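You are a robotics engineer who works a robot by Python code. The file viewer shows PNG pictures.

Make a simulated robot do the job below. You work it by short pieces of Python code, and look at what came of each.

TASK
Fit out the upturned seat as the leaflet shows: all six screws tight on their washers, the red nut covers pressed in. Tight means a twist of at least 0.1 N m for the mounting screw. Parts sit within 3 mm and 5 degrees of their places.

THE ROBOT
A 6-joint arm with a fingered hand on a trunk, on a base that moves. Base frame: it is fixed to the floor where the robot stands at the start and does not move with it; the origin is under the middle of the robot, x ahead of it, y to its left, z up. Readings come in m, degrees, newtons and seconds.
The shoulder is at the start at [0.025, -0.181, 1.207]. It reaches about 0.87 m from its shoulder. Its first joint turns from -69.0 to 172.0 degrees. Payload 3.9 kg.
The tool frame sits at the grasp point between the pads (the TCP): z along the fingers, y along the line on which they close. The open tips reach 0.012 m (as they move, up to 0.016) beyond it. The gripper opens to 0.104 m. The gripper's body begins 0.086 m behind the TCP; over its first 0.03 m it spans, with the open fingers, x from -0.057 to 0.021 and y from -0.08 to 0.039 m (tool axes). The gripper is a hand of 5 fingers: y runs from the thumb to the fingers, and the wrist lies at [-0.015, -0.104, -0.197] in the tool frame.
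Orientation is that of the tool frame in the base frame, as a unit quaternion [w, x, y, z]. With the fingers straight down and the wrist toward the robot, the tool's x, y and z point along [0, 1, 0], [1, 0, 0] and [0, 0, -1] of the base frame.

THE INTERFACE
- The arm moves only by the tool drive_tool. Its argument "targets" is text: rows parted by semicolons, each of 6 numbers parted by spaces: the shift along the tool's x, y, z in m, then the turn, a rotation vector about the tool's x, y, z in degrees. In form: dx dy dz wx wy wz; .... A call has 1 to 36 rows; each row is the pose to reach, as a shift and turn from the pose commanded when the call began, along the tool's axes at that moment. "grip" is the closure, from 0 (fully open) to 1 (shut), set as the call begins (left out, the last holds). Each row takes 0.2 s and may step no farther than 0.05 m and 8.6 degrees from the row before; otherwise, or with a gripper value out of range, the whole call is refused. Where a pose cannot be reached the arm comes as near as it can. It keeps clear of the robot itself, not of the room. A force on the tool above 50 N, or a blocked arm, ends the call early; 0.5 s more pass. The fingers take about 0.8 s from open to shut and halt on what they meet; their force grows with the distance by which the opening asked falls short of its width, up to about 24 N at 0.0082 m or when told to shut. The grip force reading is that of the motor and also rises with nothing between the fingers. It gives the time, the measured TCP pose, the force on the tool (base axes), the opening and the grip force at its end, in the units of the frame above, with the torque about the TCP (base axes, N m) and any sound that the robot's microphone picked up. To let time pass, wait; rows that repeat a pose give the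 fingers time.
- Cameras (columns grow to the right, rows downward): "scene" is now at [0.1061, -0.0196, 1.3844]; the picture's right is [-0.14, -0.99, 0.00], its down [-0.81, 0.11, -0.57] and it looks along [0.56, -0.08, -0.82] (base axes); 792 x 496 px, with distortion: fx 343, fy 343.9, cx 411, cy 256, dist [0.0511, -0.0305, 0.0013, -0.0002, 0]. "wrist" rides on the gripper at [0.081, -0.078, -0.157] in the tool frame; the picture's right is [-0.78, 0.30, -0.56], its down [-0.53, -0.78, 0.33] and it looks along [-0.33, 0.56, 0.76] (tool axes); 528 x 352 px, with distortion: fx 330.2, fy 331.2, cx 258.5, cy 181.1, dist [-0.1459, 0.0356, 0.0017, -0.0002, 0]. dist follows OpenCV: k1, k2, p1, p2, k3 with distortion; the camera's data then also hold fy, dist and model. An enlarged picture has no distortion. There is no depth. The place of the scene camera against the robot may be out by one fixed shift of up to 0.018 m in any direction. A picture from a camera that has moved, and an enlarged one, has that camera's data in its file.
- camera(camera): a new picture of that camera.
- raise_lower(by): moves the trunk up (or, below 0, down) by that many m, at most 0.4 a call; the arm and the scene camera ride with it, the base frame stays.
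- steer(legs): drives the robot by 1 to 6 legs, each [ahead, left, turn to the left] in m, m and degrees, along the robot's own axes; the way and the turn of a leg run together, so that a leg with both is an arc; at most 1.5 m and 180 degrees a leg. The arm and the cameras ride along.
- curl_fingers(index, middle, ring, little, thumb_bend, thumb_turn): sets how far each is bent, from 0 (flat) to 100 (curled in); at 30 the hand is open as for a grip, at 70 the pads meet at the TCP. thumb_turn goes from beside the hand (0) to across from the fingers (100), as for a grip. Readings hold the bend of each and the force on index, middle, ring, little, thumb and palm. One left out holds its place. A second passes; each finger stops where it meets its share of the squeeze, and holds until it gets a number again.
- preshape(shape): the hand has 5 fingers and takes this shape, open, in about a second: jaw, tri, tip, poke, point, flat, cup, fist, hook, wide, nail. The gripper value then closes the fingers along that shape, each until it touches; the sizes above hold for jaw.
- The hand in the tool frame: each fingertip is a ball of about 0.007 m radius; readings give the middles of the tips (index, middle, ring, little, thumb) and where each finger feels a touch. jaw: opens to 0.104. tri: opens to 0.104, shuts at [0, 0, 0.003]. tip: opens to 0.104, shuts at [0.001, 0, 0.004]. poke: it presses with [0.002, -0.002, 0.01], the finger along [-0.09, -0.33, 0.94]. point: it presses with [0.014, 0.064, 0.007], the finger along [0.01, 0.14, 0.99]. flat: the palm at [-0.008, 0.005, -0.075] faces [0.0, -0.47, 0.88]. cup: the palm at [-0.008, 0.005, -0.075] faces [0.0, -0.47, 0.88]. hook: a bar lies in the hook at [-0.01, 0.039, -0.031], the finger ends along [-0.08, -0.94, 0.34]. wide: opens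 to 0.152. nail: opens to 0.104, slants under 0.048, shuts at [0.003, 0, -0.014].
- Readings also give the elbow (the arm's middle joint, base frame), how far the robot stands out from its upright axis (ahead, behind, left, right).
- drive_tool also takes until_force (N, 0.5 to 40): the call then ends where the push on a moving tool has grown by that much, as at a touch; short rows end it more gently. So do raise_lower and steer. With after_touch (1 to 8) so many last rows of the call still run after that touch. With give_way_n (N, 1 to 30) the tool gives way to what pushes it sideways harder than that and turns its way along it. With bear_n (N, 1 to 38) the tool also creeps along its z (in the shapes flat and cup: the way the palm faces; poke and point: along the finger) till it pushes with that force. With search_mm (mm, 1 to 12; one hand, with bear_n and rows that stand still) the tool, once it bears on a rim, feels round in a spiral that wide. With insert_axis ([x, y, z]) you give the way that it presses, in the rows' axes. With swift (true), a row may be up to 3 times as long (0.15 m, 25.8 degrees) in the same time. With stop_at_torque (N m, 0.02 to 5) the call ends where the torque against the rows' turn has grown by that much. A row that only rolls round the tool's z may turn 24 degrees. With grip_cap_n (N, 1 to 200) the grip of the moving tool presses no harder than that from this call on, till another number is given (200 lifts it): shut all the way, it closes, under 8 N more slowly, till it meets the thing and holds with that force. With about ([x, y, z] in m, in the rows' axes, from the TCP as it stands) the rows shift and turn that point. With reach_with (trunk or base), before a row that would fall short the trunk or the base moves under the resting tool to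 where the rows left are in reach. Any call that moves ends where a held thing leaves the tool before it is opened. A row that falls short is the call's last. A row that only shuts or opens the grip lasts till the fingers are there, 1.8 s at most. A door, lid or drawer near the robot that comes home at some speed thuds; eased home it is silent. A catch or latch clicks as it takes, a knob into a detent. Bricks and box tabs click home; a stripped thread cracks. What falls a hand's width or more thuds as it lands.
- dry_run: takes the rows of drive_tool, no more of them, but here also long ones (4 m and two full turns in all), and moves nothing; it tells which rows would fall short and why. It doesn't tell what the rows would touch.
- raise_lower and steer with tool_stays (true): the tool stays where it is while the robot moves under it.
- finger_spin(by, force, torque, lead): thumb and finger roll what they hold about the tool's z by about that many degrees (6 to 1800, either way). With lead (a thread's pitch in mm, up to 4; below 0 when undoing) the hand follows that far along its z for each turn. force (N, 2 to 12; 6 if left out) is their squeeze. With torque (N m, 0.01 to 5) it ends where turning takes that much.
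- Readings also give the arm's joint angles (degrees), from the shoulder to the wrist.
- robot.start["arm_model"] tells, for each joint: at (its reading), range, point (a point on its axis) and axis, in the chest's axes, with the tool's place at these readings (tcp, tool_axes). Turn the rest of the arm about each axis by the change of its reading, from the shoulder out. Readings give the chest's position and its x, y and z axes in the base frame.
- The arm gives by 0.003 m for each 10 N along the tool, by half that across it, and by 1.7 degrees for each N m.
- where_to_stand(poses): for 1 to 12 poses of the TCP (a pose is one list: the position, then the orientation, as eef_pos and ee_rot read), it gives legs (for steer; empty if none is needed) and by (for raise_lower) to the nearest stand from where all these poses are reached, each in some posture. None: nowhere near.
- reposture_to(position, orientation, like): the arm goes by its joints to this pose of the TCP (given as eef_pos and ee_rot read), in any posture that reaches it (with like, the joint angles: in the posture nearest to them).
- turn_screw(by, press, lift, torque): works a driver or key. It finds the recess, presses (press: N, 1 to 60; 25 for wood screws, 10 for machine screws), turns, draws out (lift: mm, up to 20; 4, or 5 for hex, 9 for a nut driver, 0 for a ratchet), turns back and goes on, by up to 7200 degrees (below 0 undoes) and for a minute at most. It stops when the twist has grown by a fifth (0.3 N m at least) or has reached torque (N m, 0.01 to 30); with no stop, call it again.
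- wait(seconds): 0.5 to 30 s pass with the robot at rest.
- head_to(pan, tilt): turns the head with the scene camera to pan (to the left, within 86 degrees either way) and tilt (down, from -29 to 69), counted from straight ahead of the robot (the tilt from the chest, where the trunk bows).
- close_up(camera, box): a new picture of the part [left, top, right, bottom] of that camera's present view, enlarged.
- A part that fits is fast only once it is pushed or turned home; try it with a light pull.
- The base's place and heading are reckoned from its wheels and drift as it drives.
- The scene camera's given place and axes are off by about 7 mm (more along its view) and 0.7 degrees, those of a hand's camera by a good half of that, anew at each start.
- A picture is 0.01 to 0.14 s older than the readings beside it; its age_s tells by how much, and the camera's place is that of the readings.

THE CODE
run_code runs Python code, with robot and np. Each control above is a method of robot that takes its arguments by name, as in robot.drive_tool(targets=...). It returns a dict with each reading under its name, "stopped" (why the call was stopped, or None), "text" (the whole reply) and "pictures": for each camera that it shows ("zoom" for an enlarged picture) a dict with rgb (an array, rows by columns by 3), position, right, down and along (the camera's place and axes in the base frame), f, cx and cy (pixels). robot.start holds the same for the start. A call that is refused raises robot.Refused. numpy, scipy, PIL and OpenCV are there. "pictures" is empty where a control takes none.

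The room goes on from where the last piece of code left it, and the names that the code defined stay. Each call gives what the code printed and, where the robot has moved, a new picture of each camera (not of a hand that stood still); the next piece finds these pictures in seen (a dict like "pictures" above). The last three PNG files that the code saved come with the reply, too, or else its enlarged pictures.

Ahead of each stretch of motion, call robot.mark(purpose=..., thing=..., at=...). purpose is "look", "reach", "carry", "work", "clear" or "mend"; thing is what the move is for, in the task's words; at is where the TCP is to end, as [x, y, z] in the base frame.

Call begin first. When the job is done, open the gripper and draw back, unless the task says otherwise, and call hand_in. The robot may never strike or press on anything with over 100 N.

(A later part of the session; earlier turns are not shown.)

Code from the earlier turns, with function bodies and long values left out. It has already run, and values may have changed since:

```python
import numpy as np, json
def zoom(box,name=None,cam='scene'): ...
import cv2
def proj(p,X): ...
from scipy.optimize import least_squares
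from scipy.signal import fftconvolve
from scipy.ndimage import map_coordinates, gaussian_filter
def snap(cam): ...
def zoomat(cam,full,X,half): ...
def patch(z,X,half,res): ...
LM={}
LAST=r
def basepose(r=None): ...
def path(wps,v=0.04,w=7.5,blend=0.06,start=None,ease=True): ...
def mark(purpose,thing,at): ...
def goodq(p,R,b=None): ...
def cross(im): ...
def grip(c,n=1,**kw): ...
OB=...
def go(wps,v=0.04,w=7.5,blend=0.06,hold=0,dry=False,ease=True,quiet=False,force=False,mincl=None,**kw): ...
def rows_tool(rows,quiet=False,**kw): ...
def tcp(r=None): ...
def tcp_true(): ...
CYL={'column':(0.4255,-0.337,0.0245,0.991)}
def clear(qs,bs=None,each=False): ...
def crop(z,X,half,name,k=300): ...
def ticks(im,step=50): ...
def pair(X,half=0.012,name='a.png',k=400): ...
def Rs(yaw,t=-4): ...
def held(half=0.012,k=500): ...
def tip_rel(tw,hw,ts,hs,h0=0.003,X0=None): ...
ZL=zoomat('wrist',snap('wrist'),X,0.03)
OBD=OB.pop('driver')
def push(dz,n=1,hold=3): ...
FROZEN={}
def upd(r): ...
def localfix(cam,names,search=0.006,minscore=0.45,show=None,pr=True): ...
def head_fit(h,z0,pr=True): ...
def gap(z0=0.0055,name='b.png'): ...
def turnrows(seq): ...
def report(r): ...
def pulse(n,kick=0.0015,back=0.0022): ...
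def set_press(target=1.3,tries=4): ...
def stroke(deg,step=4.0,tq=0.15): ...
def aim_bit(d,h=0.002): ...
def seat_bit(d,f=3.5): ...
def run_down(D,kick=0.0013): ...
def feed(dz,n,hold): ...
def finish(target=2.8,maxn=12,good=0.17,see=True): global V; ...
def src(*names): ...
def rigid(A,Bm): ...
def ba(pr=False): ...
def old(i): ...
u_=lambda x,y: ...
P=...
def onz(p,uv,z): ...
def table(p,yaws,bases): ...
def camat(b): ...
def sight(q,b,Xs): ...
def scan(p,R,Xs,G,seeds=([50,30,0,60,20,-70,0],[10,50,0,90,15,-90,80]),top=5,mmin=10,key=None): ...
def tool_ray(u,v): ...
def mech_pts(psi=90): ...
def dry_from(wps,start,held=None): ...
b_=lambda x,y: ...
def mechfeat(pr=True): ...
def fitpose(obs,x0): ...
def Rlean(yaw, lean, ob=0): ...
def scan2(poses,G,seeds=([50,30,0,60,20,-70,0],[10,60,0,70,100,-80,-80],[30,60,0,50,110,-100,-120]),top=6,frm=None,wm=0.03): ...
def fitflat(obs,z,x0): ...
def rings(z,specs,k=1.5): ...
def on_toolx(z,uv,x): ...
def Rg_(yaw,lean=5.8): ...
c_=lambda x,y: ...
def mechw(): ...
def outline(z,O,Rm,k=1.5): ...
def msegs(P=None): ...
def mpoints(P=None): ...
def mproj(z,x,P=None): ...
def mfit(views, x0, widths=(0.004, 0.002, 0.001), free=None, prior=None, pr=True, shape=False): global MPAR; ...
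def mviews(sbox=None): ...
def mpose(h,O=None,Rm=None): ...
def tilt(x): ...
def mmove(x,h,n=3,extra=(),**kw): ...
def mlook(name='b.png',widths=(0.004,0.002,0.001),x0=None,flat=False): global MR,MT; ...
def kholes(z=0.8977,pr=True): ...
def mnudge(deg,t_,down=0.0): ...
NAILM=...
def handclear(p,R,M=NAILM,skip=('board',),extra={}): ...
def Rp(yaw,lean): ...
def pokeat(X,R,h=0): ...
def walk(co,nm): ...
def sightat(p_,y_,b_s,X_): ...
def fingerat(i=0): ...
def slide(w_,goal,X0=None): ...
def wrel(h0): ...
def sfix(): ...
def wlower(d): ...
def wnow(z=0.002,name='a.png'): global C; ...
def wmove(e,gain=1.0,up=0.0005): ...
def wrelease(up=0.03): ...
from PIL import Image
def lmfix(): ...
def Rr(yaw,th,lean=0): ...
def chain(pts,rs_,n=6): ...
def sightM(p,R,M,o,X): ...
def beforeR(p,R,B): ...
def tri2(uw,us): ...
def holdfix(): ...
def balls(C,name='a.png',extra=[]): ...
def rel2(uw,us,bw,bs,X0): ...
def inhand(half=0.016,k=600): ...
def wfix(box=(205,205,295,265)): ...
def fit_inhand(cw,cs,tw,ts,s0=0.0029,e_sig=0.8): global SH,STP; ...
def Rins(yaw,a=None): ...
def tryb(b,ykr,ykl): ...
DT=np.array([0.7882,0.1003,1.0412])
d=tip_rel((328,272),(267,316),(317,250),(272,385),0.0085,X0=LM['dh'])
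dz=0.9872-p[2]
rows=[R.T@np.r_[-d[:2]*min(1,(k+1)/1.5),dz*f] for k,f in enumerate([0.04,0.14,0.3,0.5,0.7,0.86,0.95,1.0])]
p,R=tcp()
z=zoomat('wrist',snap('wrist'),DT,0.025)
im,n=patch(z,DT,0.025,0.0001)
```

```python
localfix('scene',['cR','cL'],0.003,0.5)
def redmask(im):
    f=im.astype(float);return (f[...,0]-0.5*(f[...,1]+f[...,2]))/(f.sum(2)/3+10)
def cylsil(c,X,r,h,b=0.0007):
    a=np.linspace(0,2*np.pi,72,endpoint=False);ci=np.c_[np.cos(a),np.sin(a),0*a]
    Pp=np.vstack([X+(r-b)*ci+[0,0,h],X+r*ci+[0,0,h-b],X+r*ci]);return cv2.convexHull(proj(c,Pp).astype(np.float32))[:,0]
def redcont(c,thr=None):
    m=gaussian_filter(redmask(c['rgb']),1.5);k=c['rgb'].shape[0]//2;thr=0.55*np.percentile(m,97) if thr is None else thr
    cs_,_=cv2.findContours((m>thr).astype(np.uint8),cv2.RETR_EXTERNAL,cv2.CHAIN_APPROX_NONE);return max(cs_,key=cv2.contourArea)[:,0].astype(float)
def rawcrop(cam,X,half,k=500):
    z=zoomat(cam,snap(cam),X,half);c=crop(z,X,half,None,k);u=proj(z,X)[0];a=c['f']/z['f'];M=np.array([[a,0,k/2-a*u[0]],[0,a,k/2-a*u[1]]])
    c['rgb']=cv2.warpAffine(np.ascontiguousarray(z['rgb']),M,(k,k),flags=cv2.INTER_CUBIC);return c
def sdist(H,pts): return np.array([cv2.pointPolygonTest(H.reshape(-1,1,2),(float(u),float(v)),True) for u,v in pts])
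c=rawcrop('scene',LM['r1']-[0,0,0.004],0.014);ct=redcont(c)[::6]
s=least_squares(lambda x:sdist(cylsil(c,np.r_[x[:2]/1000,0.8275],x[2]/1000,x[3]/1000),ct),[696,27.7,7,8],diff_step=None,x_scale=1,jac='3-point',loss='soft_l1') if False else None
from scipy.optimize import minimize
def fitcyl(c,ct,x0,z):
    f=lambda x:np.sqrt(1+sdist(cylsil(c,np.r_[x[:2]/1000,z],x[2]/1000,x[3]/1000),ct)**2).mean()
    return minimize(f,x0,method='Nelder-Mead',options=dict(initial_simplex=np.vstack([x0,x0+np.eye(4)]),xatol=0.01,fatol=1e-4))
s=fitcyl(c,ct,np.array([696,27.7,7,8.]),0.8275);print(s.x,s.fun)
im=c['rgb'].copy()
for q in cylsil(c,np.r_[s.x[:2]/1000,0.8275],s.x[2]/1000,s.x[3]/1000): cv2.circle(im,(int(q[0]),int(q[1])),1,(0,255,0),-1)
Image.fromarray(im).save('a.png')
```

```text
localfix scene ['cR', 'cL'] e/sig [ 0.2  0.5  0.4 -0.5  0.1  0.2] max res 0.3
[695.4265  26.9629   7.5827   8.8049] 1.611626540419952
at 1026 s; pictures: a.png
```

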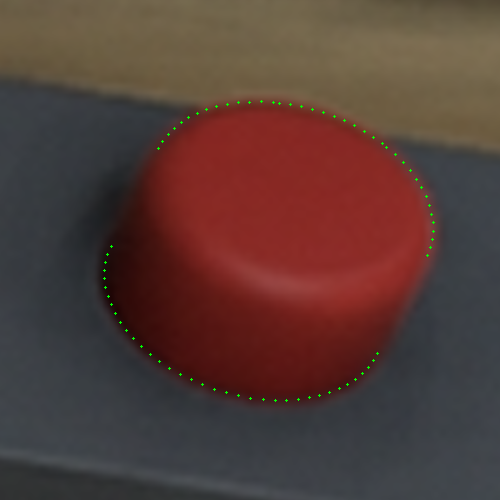

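```python
LM['r1']=np.array([0.6954,0.0270,0.836]);b0=basepose();print(b0)
def row(nm,p_,yaws,b,X_):
    out=[]
    for y_ in yaws:
        q,m=goodq(p_,Rs(y_,-2),b)
        if q is None or m<0: out.append('%d:-'%y_);continue
        c=clear(q,[b],each=True);out.append('%d: m%d s%d c%d q2=%d'%(y_,m,sight(q,b,[X_])[0],1000*min(v for k,v in c.items() if k not in('hand',)),q[1]))
    print(nm,' | '.join(out))
for b in[b0,(-0.04,0.25,40),(-0.06,0.22,36)]:
    print(b)
    row('r1',LM['r1']+[0,0,0.003],(-10,0,20,40,60),b,LM['r1']);row('r2',LM['r2']+[0,0,0.003],(-10,0,20,40,60),b,LM['r2'])
    row('cR',LM['cR']+[0,0,0.012],(20,40,60,80,100),b,LM['cR']);row('cL',LM['cL']+[0,0,0.012],(60,80,100,120),b,LM['cL'])
    row('hub',np.array([0.665,0.3936,0.96]),(40,60,80,100),b,np.array([0.665,0.3936,0.95]))
```

```text
[-0.0392  0.2498 32.2627]
[-0.0392  0.2498 32.2627]
r1 -10: m23 s-24 c52 q2=35 | 0: m22 s-8 c57 q2=38 | 20: m19 s18 c79 q2=42 | 40: m17 s36 c109 q2=44 | 60:-
r2 -10: m20 s-15 c65 q2=41 | 0: m18 s0 c77 q2=43 | 20: m16 s21 c110 q2=47 | 40: m11 s45 c117 q2=47 | 60:-
cR 20: m13 s-34 c118 q2=11 | 40: m11 s-15 c118 q2=26 | 60: m10 s27 c118 q2=39 | 80: m12 s39 c118 q2=44 | 100: m17 s32 c118 q2=42
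cL 60:- | 80:- | 100:- | 120:-
hub 40: m16 s-10 c118 q2=4 | 60: m20 s21 c121 q2=8 | 80: m23 s39 c111 q2=11 | 100:-
(-0.04, 0.25, 40)
r1 -10: m17 s-25 c52 q2=48 | 0: m15 s-11 c57 q2=51 | 20: m12 s19 c79 q2=56 | 40: m12 s38 c109 q2=57 | 60: m6 s48 c92 q2=52
r2 -10: m13 s-19 c65 q2=54 | 0: m11 s-3 c77 q2=57 | 20: m9 s22 c110 q2=61 | 40: m10 s47 c117 q2=60 | 60:-
cR 20: m8 s-12 c118 q2=31 | 40: m3 s-11 c118 q2=56 | 60:- | 80:- | 100: m6 s32 c118 q2=70
cL 60:- | 80: m1 s-5 c118 q2=-10 | 100: m5 s20 c114 q2=-6 | 120: m7 s32 c118 q2=-4
hub 40: m27 s0 c98 q2=15 | 60: m31 s34 c111 q2=19 | 80: m29 s55 c111 q2=21 | 100: m5 s45 c100 q2=20
(-0.06, 0.22, 36)
r1 -10: m22 s-25 c52 q2=36 | 0: m21 s-10 c57 q2=39 | 20: m18 s22 c79 q2=43 | 40: m15 s33 c109 q2=45 | 60:-
r2 -10: m19 s-17 c65 q2=42 | 0: m18 s-2 c77 q2=44 | 20: m15 s22 c110 q2=48 | 40: m10 s41 c117 q2=48 | 60:-
cR 20: m15 s-38 c118 q2=12 | 40: m12 s-14 c118 q2=26 | 60: m12 s21 c118 q2=38 | 80: m13 s41 c118 q2=43 | 100: m18 s35 c118 q2=42
cL 60:- | 80:- | 100: m1 s17 c118 q2=-10 | 120:-
hub 40: m19 s-8 c124 q2=7 | 60: m22 s23 c121 q2=10 | 80:- | 100:-
at 1026 s; pictures: none, as the robot has not moved
```

```python
TRIM=dict(NAILM);TRIM['index']=chain([(9,29,-80),(9,46,-38),(9,36,-13),(8.7,22,4.5)],[11,9.5,8,7]);TRIM['middle']=chain([(-9,31,-78),(-9,48,-36),(-9,37,-12),(-8.7,22,4.5)],[11,9.5,8,7]);TRIM['thumb']=chain([(2,-30,-88),(2,-46,-54),(1,-38,-16),(0,-22,3)],[15,13,10,8])
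YC=8;RC_=Rs(YC,-1.0);CMID=np.array([0,0.0015,0.004])
mark('reach','red nut cover',[0.695,0.027,0.839])
goal=np.r_[LM['r1'][:2],0.8275+0.0075+0.02]-RC_@CMID
wps=[(np.array([0.705,0.035,1.065]),RC_),(goal+[-0.004,0,0.07],RC_),(goal,RC_)]
Q=go(wps,dry=True);print(min((handclear(p_,R_,TRIM,skip=('board','r1','holder')) for p_,R_ in path(wps)),key=lambda t:t[0]),handclear(goal-[0,0,0.02],RC_,TRIM,skip=('board','r1','holder')))
go(wps,grip=0.72);print(LAST['fingertips'])
FROZEN.clear();c=rawcrop('wrist',LM['r1']-[0,0,0.004],0.016);Image.fromarray(ticks(c['rgb'])).save('a.png')
```

```text
rows 9, model err 0.0002, quality 18 (end 21), clearance 0.035 hand-driver at step 4, end q [19, 42, 0, 71, 31, -57, 14]
every row is in reach
(np.float64(0.014784286725150335), 'index', 'block') (np.float64(0.013497341675386071), 'index', 'block')
t=1028.2 p=[0.6941 0.0279 0.8582] yaw=8.06 tilt=[ 0.67 -0.11] F=[1.1, 0.1, 0.3] T=[0.01, -0.02, -0.01] w=0.0287 gf=0.0 ff=[0.1, 0.0, 0.1, 0.0, 0.0, 0.0] q=[19, 42, 0, 72, 30, -58, 14] cz=1.272 stop=None
   > joints allow a turn about the tool's z of: [90.0, -50.0]
   > stops so far: 1
[[0.0089, 0.0221, 0.0041], [-0.009, 0.0212, 0.0041], [-0.0248, -0.007, -0.0547], [-0.0363, -0.0086, -0.0617], [-0.001, -0.0225, 0.0024]]
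at 1028 s; pictures: scene, wrist, a.png
```

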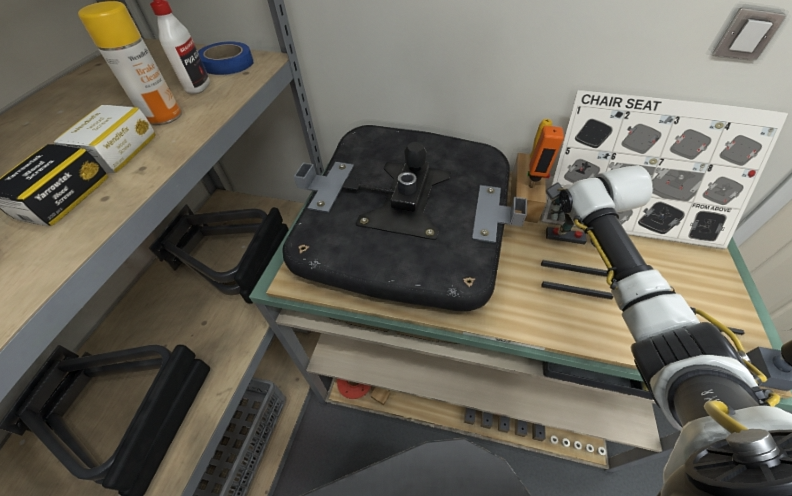

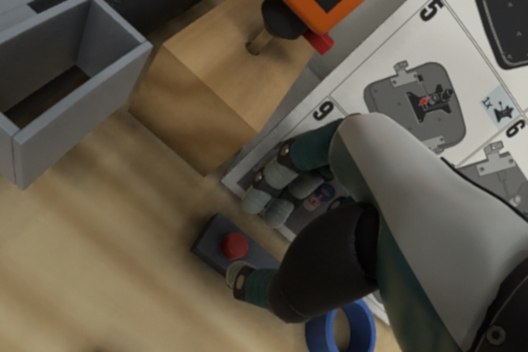

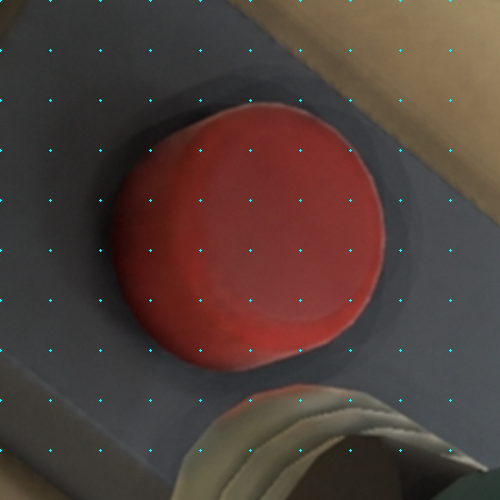

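```python
def cover_w(X,z,half=0.016,name='a.png',fixed=None):
    c=rawcrop('wrist',X,half);ct=redcont(c)[::6]
    if fixed is None: s=fitcyl(c,ct,np.r_[X[:2]*1000,7.5,8.],z);x=s.x
    else:
        f=lambda x:np.log1p(sdist(cylsil(c,np.r_[x/1000,z],fixed[0]/1000,fixed[1]/1000),ct)**2/4).mean()
        x0=X[:2]*1000;s=minimize(f,x0,method='Nelder-Mead',options=dict(initial_simplex=np.vstack([x0,x0+np.eye(2)]),xatol=0.01,fatol=1e-4));x=np.r_[s.x,fixed]
    im=c['rgb'].copy()
    for q in cylsil(c,np.r_[x[:2]/1000,z],x[2]/1000,x[3]/1000): cv2.circle(im,(int(q[0]),int(q[1])),1,(0,255,0),-1)
    Image.fromarray(im).save(name);print('cover',x.round(2),'cost %.2f'%s.fun);return x/1000
x=cover_w(LM['r1']-[0,0,0.004],0.8275);print(tcp()[0]+tcp()[1]@CMID)
```

```text
cover [696.25  27.4    7.67   8.64] cost 1.30
[0.6956 0.0281 0.8542]
at 1028 s; pictures: a.png
```

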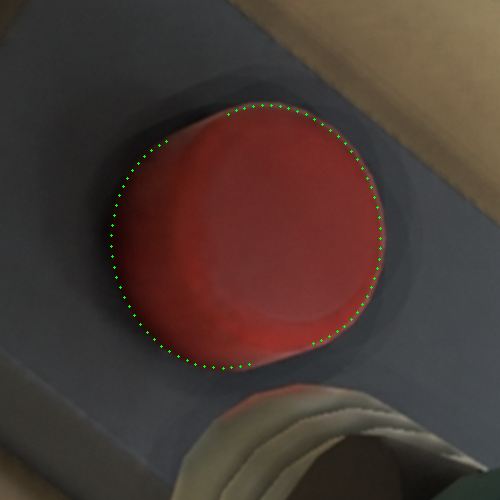

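```python
CMID=np.array([0,0.0018,0.004]);p,R=tcp()
dl=np.r_[x[:2],0.8275+0.0066]-(p+R@CMID);print(dl*1000)
r=rows_tool([R.T@(dl*np.array(k)) for k in[(0.6,0.6,0.3),(1,1,0.65),(1,1,0.88),(1,1,1)]],until_force=2.5)
x=cover_w(LM['r1']-[0,0,0.004],0.8275,fixed=(7.6,8.6));p,R=tcp();print((np.r_[x[:2],0.8275]-(p+R@CMID))*1000)
r=rows_tool([[0,0,0]]*4,grip=1.0,grip_cap_n=6);print(r['fingertips'])
Image.fromarray(ticks(held(0.02,600)['rgb'])).save('b.png')
```

```text
[  0.3137  -0.7802 -20.1076]
t=1029.5 p=[0.6937 0.0254 0.8382] yaw=7.95 tilt=[ 0.69 -0.1 ] F=[-0.5, 0.4, 0.0] T=[0.0, -0.01, -0.01] w=0.0287 gf=0.1 ff=[0.1, 0.1, 0.0, 0.1, 0.0, 0.0] q=[19, 40, 0, 69, 30, -55, 13] cz=1.272 stop=None
   > joints allow a turn about the tool's z of: [90.0, -50.0]
   > stops so far: 1
cover [695.43  26.64   7.6    8.6 ] cost 0.25
[-0.1105  0.9731 -6.7206]
t=1031.5 p=[0.693  0.0263 0.8387] yaw=8.07 tilt=[ 0.75 -0.01] F=[-0.9, -0.7, 0.5] T=[0.0, 0.02, 0.02] w=0.0082 gf=6.1 ff=[3.2, 2.1, 0.0, 0.0, 4.7, 0.0] q=[19, 40, 0, 69, 30, -55, 13] cz=1.272 stop=None
   > mean force: [0.31, 0.08, 0.07]
   > touch: [[0.0055, 0.0064, 0.0055], [-0.0052, 0.0069, 0.0052], -, -, [0.0003, -0.0057, 0.0047]]
   > joints allow a turn about the tool's z of: [90.0, -50.0]
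   > stops so far: 1
[[0.0093, 0.0118, 0.0033], [-0.0089, 0.0101, 0.0029], [-0.0245, -0.0069, -0.0618], [-0.0363, -0.0079, -0.0684], [-0.0007, -0.0107, 0.0029]]
at 1031 s; pictures: scene, wrist, a.png, b.png
```

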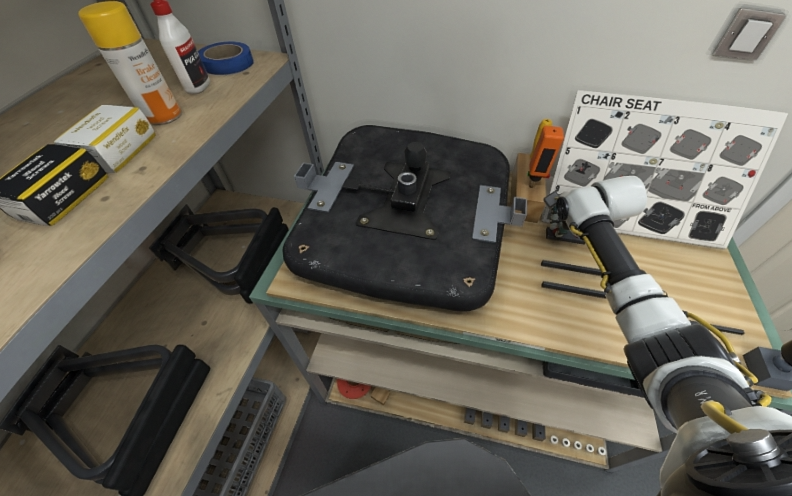

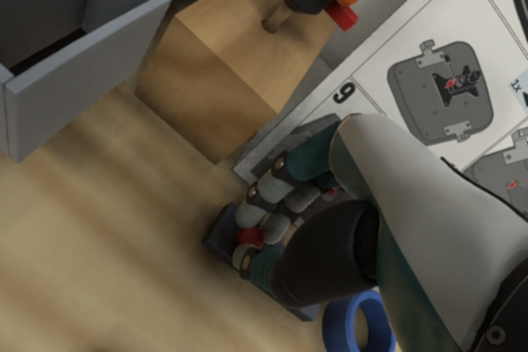

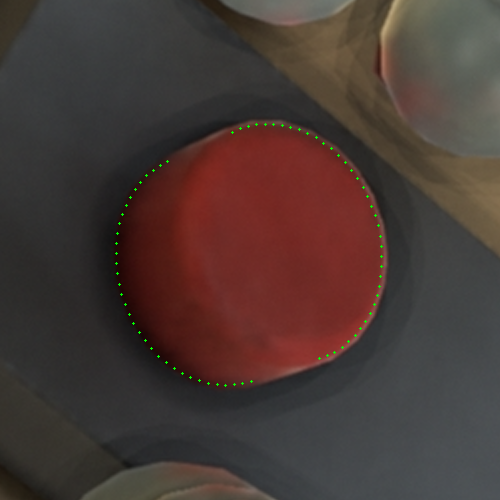

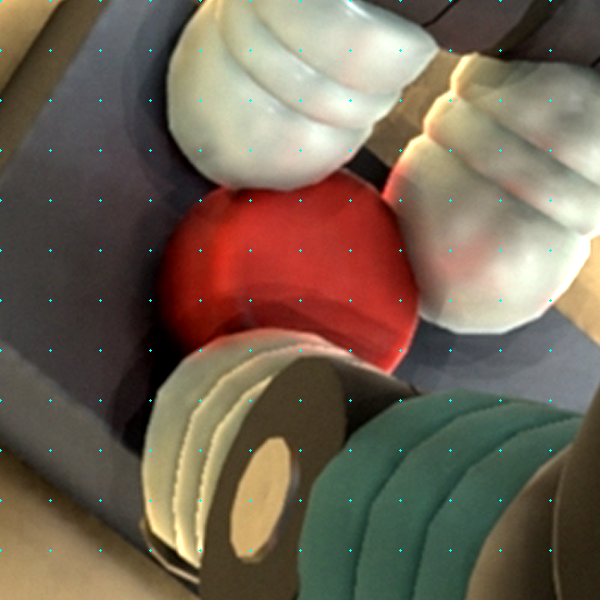

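```python
p,R=tcp()
r=rows_tool([R.T@np.array([0,0,-z_]) for z_ in(0,0.0005,0.0012,0.002,0.0027,0.0034)],grip=0.82,until_force=2.0);print(r['fingertips'])
r=rows_tool([[0,0,0]]*3,grip=1.0,grip_cap_n=6);print(r['fingertips'])
Image.fromarray(ticks(held(0.02,600)['rgb'])).save('b.png')
```

```text
t=1034.0 p=[0.6936 0.0265 0.8385] yaw=8.04 tilt=[ 0.79 -0.02] F=[0.3, -0.6, 0.4] T=[-0.01, -0.02, -0.02] w=0.0185 gf=0.1 ff=[0.7, 0.0, 0.0, 0.0, 0.0, 0.1] q=[20, 40, 0, 69, 30, -55, 13] cz=1.272 stop=stopped in row 6: the force on the tool changed by as much as was asked; the commanded pose now lies on the row's line, as far along as the tool got
   > touch: [[0.0105, 0.0164, 0.0122], -, -, -, -]
   > joints allow a turn about the tool's z of: [90.0, -50.0]
   > stops so far: 1
   > stopped in row 6: the force on the tool changed by as much as was asked; the commanded pose now lies on the row's line, as far along as the tool got
[[0.0091, 0.0169, 0.0041], [-0.0081, 0.0171, 0.0034], [-0.0246, -0.0071, -0.0556], [-0.0371, -0.008, -0.0622], [0.0002, -0.0173, 0.0029]]
t=1035.3 p=[0.6936 0.027  0.839 ] yaw=8.06 tilt=[ 0.81 -0.  ] F=[0.2, 1.0, 1.2] T=[-0.01, -0.03, 0.04] w=0.0075 gf=5.9 ff=[4.4, 2.3, 0.1, 0.0, 4.3, 0.0] q=[20, 40, 0, 69, 30, -55, 13] cz=1.272 stop=None
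   > mean force: [0.32, 0.2, 1.45]
   > touch: [[0.0043, 0.009, 0.008], [-0.005, 0.007, 0.0039], -, -, [0.0, -0.0065, 0.0047]]
   > joints allow a turn about the tool's z of: [90.0, -50.0]
   > stops so far: 1
[[0.0085, 0.0103, 0.004], [-0.0078, 0.0117, 0.0036], [-0.0246, -0.0085, -0.0592], [-0.0368, -0.0074, -0.0654], [0.0, -0.012, 0.0031]]
at 1035 s; pictures: scene, wrist, b.png
```

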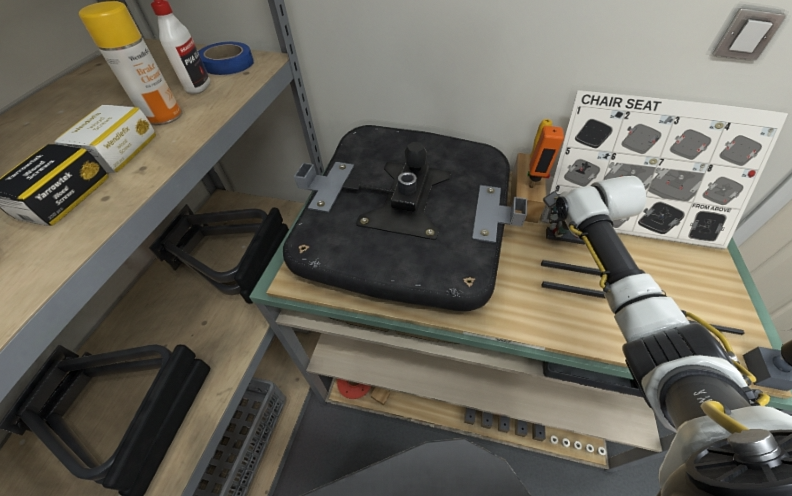

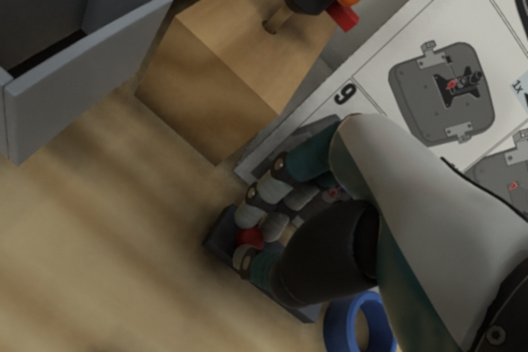

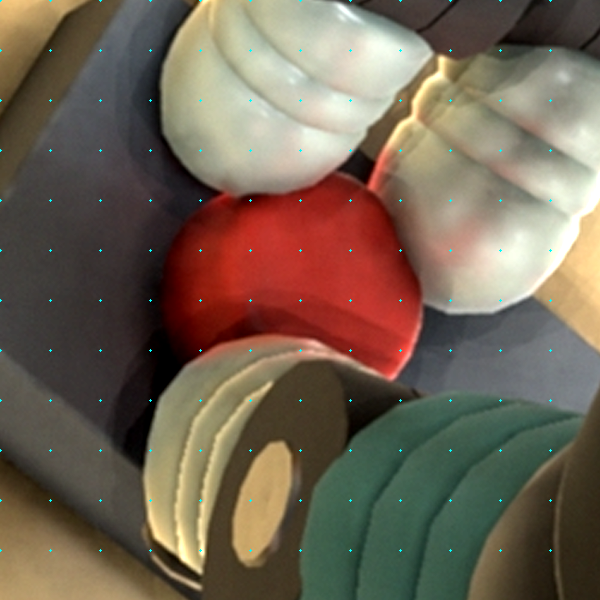

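```python
HOLE='cR'
mark('carry','red nut cover',LM[HOLE]+[0,0,0.012])
p,R=tcp();r=rows_tool([R.T@np.array([0,0,z_]) for z_ in(0.001,0.0025,0.005,0.009,0.014,0.02)]);print(r['fingertips'])
p,R=tcp_true();C=pair(p+R@np.array([0,0.001,0.012]),0.024,'b.png',600)
```

```text
t=1037.1 p=[0.6938 0.0258 0.8588] yaw=8.00 tilt=[ 0.71 -0.05] F=[-0.5, 0.0, -0.1] T=[0.01, 0.02, 0.0] w=0.0070 gf=6.1 ff=[2.8, 3.2, 0.1, 0.1, 5.3, 0.0] q=[19, 42, 0, 72, 30, -58, 15] cz=1.272 stop=None
   > touch: [[0.0051, 0.0075, 0.0039], [-0.0052, 0.007, 0.0046], -, -, [-0.0002, -0.006, 0.004]]
   > joints allow a turn about the tool's z of: [90.0, -50.0]
   > stops so far: 1
[[0.0082, 0.0099, 0.0037], [-0.0093, 0.0111, 0.0036], [-0.0246, -0.0047, -0.0652], [-0.0366, -0.0055, -0.0703], [0.0, -0.012, 0.0031]]
at 1037 s; pictures: scene, wrist, b.png
```

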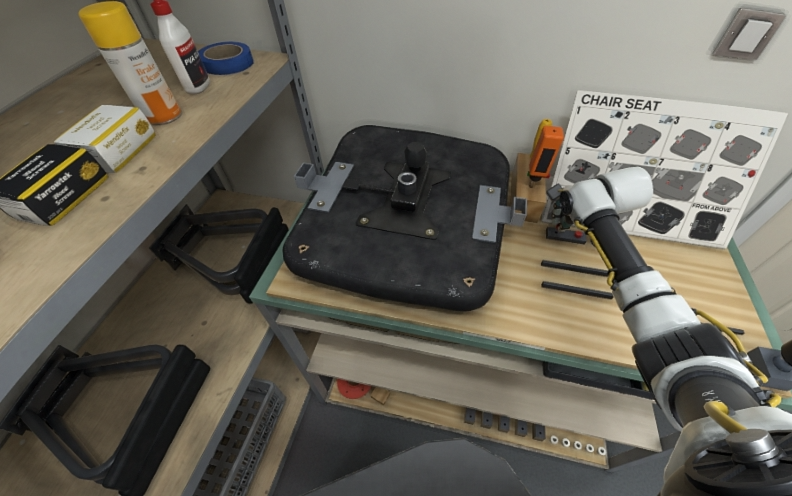

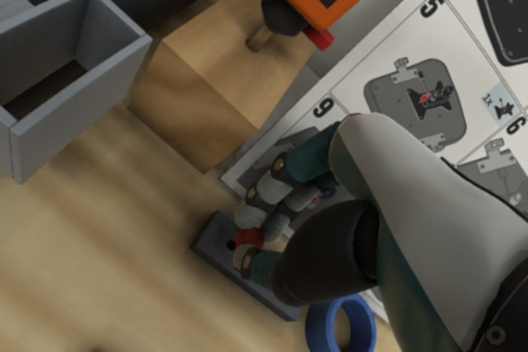

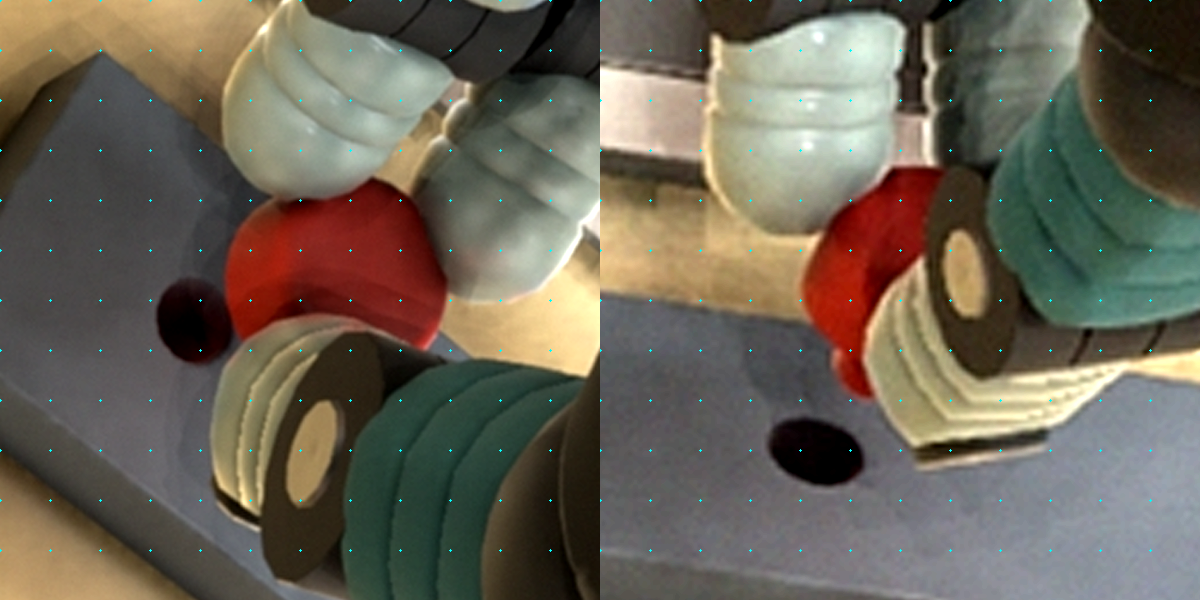

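```python
YH=88;RH=Rs(YH,-1.0);p,R=tcp()
goal=LM[HOLE]+[0,0,0.008+0.009+0.011]-RH@[0,0.0018,0.003]
wps=[(p+[-0.02,0.005,0.06],Rs(20,-1)),(np.array([0.53,0.15,0.955]),Rs(62,-1)),(goal+[0.003,-0.004,0.012],RH),(goal,RH)]
Q=go(wps,dry=True,v=0.035);print(Q.round().astype(int)[::2],clear(Q,each=True));print(min((handclear(p_,R_,TRIM,skip=('board','r1','holder')) for p_,R_ in path(wps,0.035)),key=lambda t:t[0]))
```

```text
rows 13, model err 0.0001, quality 6 (end 13), clearance 0.038 hand-driver at step 0, end q [3, 46, 0, 119, 72, -79, -32]
every row is in reach
[[ 18  44   0  74  35 -58  12]
 [ 10  54   0  88  50 -60   7]
 [  1  62   0 101  61 -56   3]
 [ -5  69   0 110  70 -53  -3]
 [ -4  66   0 116  75 -59 -14]
 [  2  55   0 119  75 -72 -26]
 [  3  46   0 119  72 -79 -32]] {'upper': 0.193, 'elbow': 0.166, 'fore': 0.121, 'wrist': 0.112, 'hand': 0.038, 'cam': 0.1}
(np.float64(0.010194489016356941), 'index', 'sockR')
at 1037 s; pictures: scene, wrist
```

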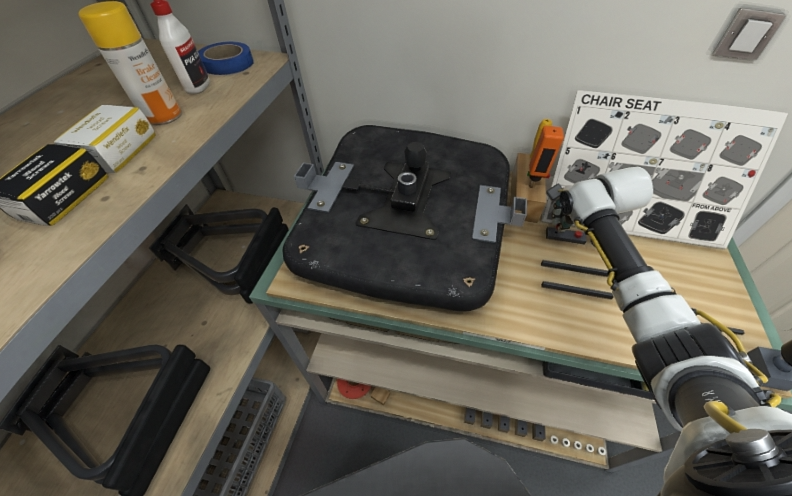

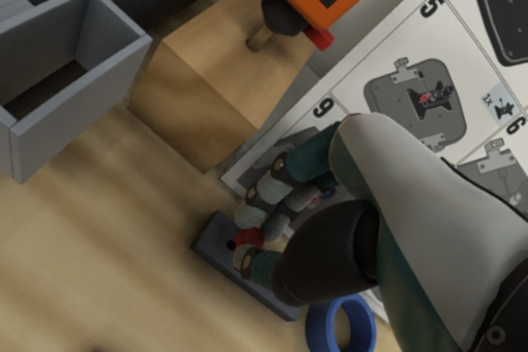

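```python
wps=[(p+[-0.012,0.005,0.098],Rs(10,-1)),(np.array([0.56,0.19,0.968]),Rs(40,-1)),(goal+[0.006,0,0.016],Rs(80,-1)),(goal,RH)]
Q=go(wps,dry=True,v=0.035);print(Q.round().astype(int)[::2],clear(Q,each=True));hc=min((handclear(p_,R_,TRIM,skip=('board','r1','holder')) for p_,R_ in path(wps,0.035)),key=lambda t:t[0]);print(hc)
if Q[:,1].max()<66 and hc[0]>0.012:
    go(wps,v=0.035);CYL.pop('r1')
    localfix('wrist',['cR'],0.005,0.45);localfix('scene',['cR','cL'],0.003,0.5)
    C=pair(LM[HOLE]+[0,0,0.014],0.022,'b.png',700)
```

```text
rows 16, model err 0.0000, quality 11 (end 13), clearance 0.036 hand-driver at step 0, end q [3, 46, 0, 119, 72, -79, -32]
every row is in reach
[[ 19  44   0  74  32 -59  15]
 [ 16  50   0  86  38 -66  19]
 [ 11  53   0  99  42 -69  20]
 [  9  50   0 108  43 -72  16]
 [  8  47   0 115  47 -75   8]
 [  5  48   0 119  56 -74  -3]
 [  3  49   0 121  65 -74 -15]
 [  3  47   0 120  71 -78 -28]] {'upper': 0.191, 'elbow': 0.164, 'fore': 0.118, 'wrist': 0.109, 'hand': 0.036, 'cam': 0.097}
(np.float64(0.016359180551101977), 'thumb', 'seat')
t=1041.3 p=[0.4573 0.2215 0.9218] yaw=88.09 tilt=[0.45 0.76] F=[-0.2, 0.0, -0.6] T=[-0.01, 0.0, -0.01] w=0.0070 gf=5.8 ff=[2.9, 3.1, 0.0, 0.0, 5.1, 0.0] q=[3, 45, 0, 120, 70, -80, -32] cz=1.272 stop=None
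   > touch: [[0.0054, 0.0073, 0.0041], [-0.006, 0.0071, 0.0035], -, -, [-0.0007, -0.006, 0.0041]]
   > joints allow a turn about the tool's z of: [90.0, -40.0]
   > stops so far: 1
localfix: nothing seen
localfix scene ['cL'] e/sig [ 0.3  0.5  0.5 -0.3  0.2 -0.1] max res 0.1
at 1041 s; pictures: scene, wrist, b.png
```

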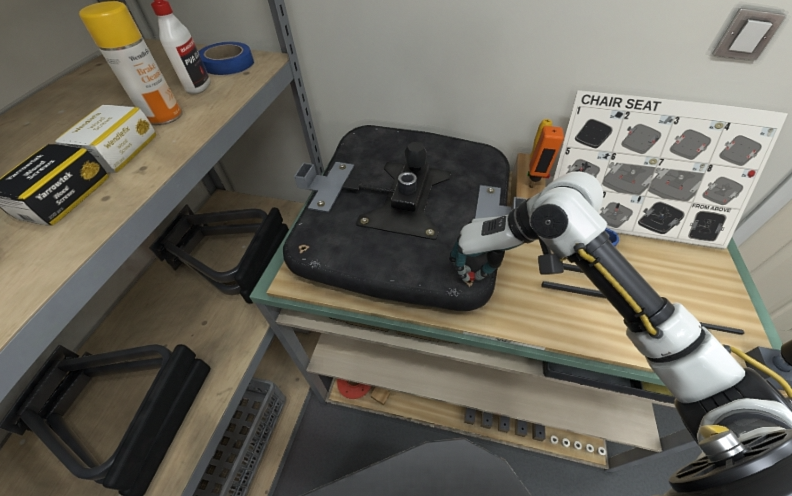

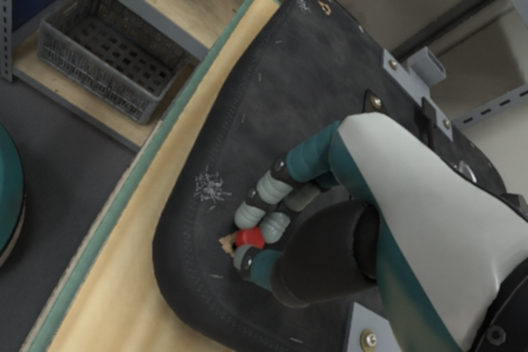

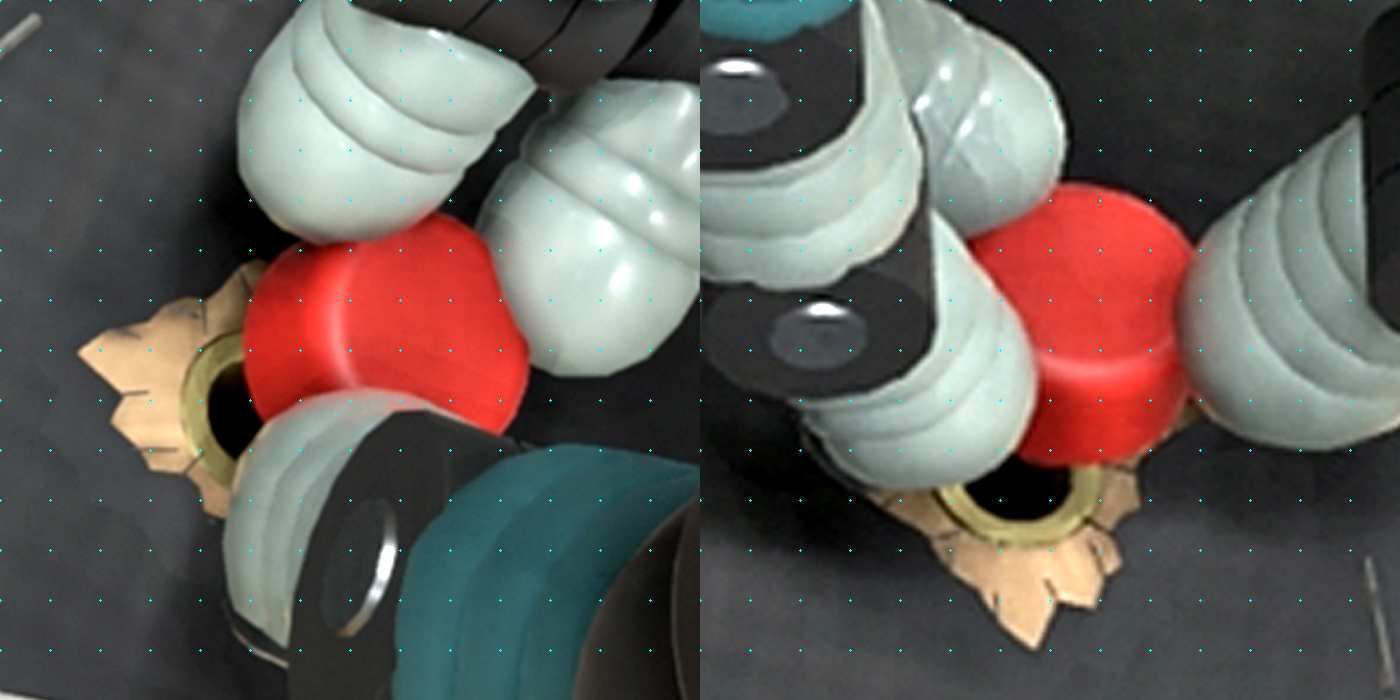

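```python
def ringfit(c,X,r_in=0.00355,r_out=0.0052,show=False,srch=40):
    # shift of the picture that lays the nut's dark bore and brass ring on the model
    f=gaussian_filter(c['rgb'].astype(float),(1.2,1.2,0));a=np.linspace(0,2*np.pi,90,endpoint=False);ci=np.c_[np.cos(a),np.sin(a),0*a]
    brass=np.clip(np.minimum(f[...,0],f[...,1]*1.15)-f[...,2]-0.8*np.abs(f[...,0]-f[...,1]*1.08),0,60)/60;dark=np.clip(1-f.sum(2)/90,0,1)
    u1=proj(c,X+(r_in-0.0002)*ci);u2=proj(c,X+(r_in+0.0003)*ci);best=[]
    for du in range(-srch,srch+1):
        for dv in range(-srch,srch+1):
            i1=(u1+[du,dv]).round().astype(int).clip(0,f.shape[0]-1);i2=(u2+[du,dv]).round().astype(int).clip(0,f.shape[0]-1)
            best.append(((dark[i1[:,1],i1[:,0]]*(1-dark[i2[:,1],i2[:,0]])*(0.3+brass[i2[:,1],i2[:,0]])).sum(),du,dv))
    B=np.array(best);k=B[:,0]>0.93*B[:,0].max();sh=(B[k,1:]*B[k,:1]).sum(0)/B[k,0].sum();c=dict(c);c['cx']+=sh[0];c['cy']+=sh[1];return c,sh,B[:,0].max()
def freecont(c):
    ct=redcont(c,thr=0.8);f=c['rgb'].astype(float);m=ct.mean(0);out=[]
    for u in ct[::5]:
        v=(u-m)/np.linalg.norm(u-m);w=(u+v*12).round().astype(int).clip(0,f.shape[0]-1);col=f[w[1],w[0]]
        finger=col.mean()>95 and col[1]>0.85*col[0] and col[2]>0.78*col[1]
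        if not finger: out.append(u)
    return np.array(out)
def cylsil2(c,B,ax,r,h,b=0.0007):
    u=np.cross(ax,[1,0,0]);u/=np.linalg.norm(u);v=np.cross(ax,u);a=np.linspace(0,2*np.pi,72,endpoint=False);ci=np.outer(np.cos(a),u)+np.outer(np.sin(a),v)
    return cv2.convexHull(proj(c,np.vstack([B+(r-b)*ci+ax*h,B+r*ci+ax*(h-b),B+r*ci])).astype(np.float32))[:,0]
def cover_rel(C,z0,zsig=1.0,name='b.png',ring=True):
    X0=LM[HOLE];Cc={}
    for k,c in C.items():
        if ring: Cc[k],sh,sc=ringfit(c,X0);print(k,'ring shift',sh.round(1),'score %.1f'%sc)
        else: Cc[k]=c
    CT_={k:freecont(c) for k,c in Cc.items()}
    def axis(x): a=np.array([np.radians(x[3]),np.radians(x[4]),1]);return a/np.linalg.norm(a)
    def f(x): return sum(np.log1p((sdist(cylsil2(c,X0+x[:3]/1000,axis(x),x[5]/1000,x[6]/1000),CT_[k])/2)**2).sum()*0.3 for k,c in Cc.items())+((x[2]-z0*1000)/zsig)**2/2+(x[3]**2+x[4]**2)/32+((x[5]-7.55)/0.1)**2/2+((x[6]-8.6)/0.2)**2/2
    x0=np.array([0,0,z0*1000,0,0,7.55,8.6])
    for it in range(3): s=minimize(f,x0,method='Nelder-Mead',options=dict(initial_simplex=np.vstack([x0,x0+np.diag([1,1,1,2,2,.1,.2])]),xatol=0.01,fatol=1e-3,maxfev=1500));x0=s.x
    x=s.x;ax=axis(x);B=X0+x[:3]/1000;peg=x[:3]-ax*8;print('base',x[:3].round(2),'lean',x[3:5].round(1),'r,h',x[5:].round(2),'peg end',peg.round(2),'cost %.1f'%s.fun);out=[];a=np.linspace(0,2*np.pi,40,endpoint=False);ci=np.c_[np.cos(a),np.sin(a),0*a]
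    for k,c in Cc.items():
        im=c['rgb'].copy()
        for q in CT_[k]: cv2.circle(im,(int(q[0]),int(q[1])),1,(255,255,0),-1)
        cv2.polylines(im,[cylsil2(c,B,ax,x[5]/1000,x[6]/1000).round().astype(np.int32)],True,(0,255,255),1)
        for q in proj(c,X0+0.00355*ci): cv2.circle(im,(int(round(q[0])),int(round(q[1]))),1,(0,255,0),-1)
        out.append(im)
    Image.fromarray(np.hstack(out)).save(name);return x[:3]/1000,ax
p,R=tcp();z0=p[2]-0.0115-LM[HOLE][2];print(z0);Bx,ax=cover_rel(C,z0)
```

```text
0.015500615853081268
wrist ring shift [19.5 19.5] score 27.1
scene ring shift [-4.1 -3.9] score 39.7
base [-2.33 -0.92 15.88] lean [-1.3 -1.7] r,h [7.84 9.13] peg end [-2.15 -0.68  7.89] cost 316.9
at 1041 s; pictures: b.png
```

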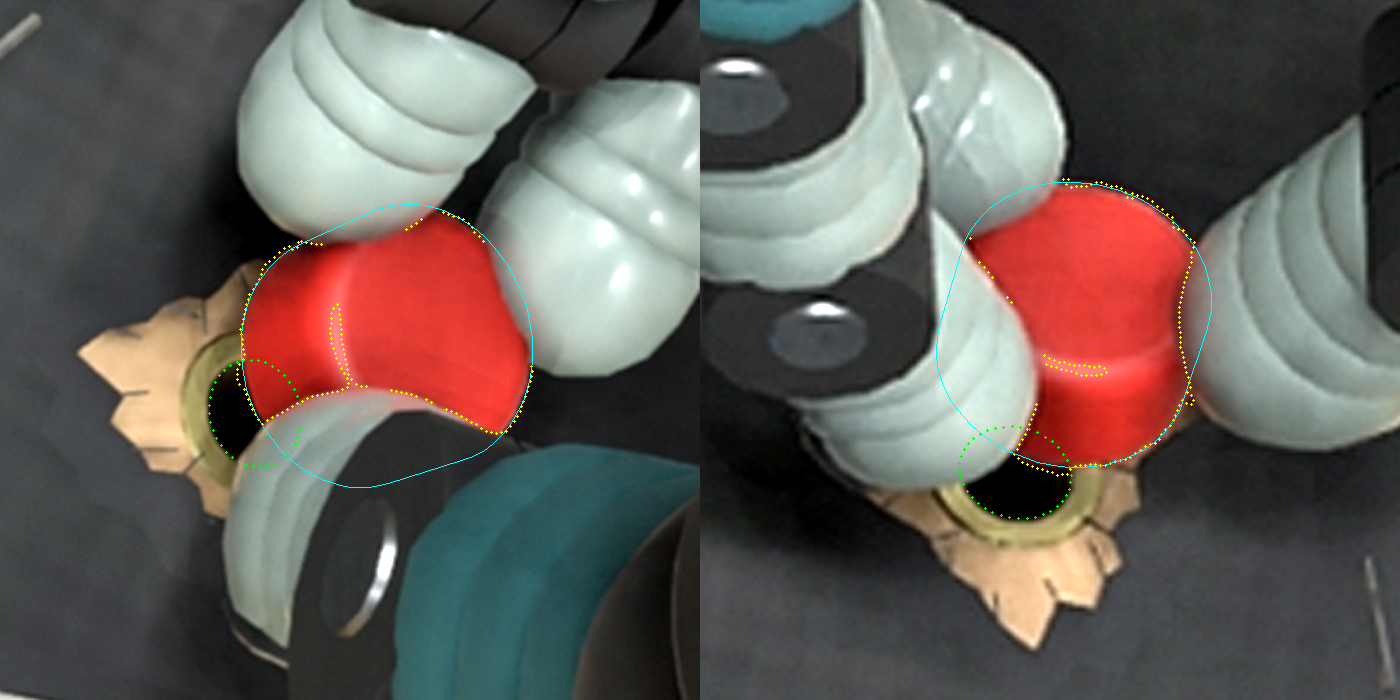

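```python
REF={k:ringfit(c,LM[HOLE])[0] for k,c in C.items()}
def seatmask(im):
    f=im.astype(float);red=redmask(im)>0.75;finger=(f.mean(2)>90)&(f[...,1]>0.9*f[...,0])&(f[...,2]>0.8*f[...,1])
    bad=cv2.dilate((red|finger|(im.sum(2)==0)).astype(np.uint8),np.ones((13,13),np.uint8))>0
    o=np.clip((f[...,0]-f[...,2])/60,0,1);return o,~bad
def starfit(c,ref,rng_=35):
    X=LM[HOLE];A,n=patch(ref,X,0.017,0.0001);B_,n=patch(c,X,0.017,0.0001);a,ma=seatmask(A);b,mb=seatmask(B_);ma=ma.astype(float);mb=mb.astype(float)
    cc=lambda u,v:fftconvolve(u,v[::-1,::-1],'same')
    N_=cc(mb,ma);sab=cc(b*mb,a*ma);sa=cc(mb,a*a*ma);sb=cc(b*b*mb,ma);S_=2*sab/(sa+sb+50)
    S_=S_[n-rng_:n+rng_+1,n-rng_:n+rng_+1];i,j=np.unravel_index(S_.argmax(),S_.shape);D_=np.array([-(i-rng_),-(j-rng_),0])*0.0001
    sh=proj(c,X+D_)[0]-proj(c,X)[0];c=dict(c);c['cx']+=sh[0];c['cy']+=sh[1];print('  star',(D_[:2]*1000).round(1),'score %.2f'%S_.max());return c
p,R=tcp();dl=np.array([0.0022,0.0007,-0.0058]);pA=p.copy();zA_=Bx[2]
r=rows_tool([R.T@(dl*np.array(k)) for k in[(0.7,0.7,0.4),(1,1,0.8),(1,1,1)]]);print((tcp()[0]-p)*1000)
localfix('scene',['cL'],0.003,0.5)
C=pair(LM[HOLE]+[0,0,0.010],0.022,'b.png',700);C={k:starfit(c,REF[k]) for k,c in C.items()}
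Bx,ax=cover_rel(C,zA_+tcp()[0][2]-pA[2],ring=False)
```

```text
t=1042.2 p=[0.4596 0.2234 0.9165] yaw=88.28 tilt=[0.49 0.86] F=[-0.1, 0.2, -0.8] T=[-0.02, 0.0, -0.01] w=0.0070 gf=6.0 ff=[2.9, 3.1, 0.0, 0.0, 5.1, 0.0] q=[4, 44, 0, 119, 69, -81, -33] cz=1.272 stop=None
   > touch: [[0.0049, 0.0074, 0.0033], [-0.0054, 0.0076, 0.0041], -, -, [-0.0001, -0.0059, 0.0044]]
   > joints allow a turn about the tool's z of: [100.0, -40.0]
   > stops so far: 1
[ 2.2848  1.918  -5.299 ]
localfix scene ['cL'] e/sig [ 0.3  0.5  0.5 -0.3  0.3 -0.1] max res 0.1
  star [1.7 0. ] score 0.99
  star [0.3 0.2] score 0.99
base [ 0.05  0.63 10.3 ] lean [-1.4 -1. ] r,h [7.87 9.17] peg end [0.24 0.77 2.3 ] cost 256.1
at 1042 s; pictures: scene, wrist, b.png
```

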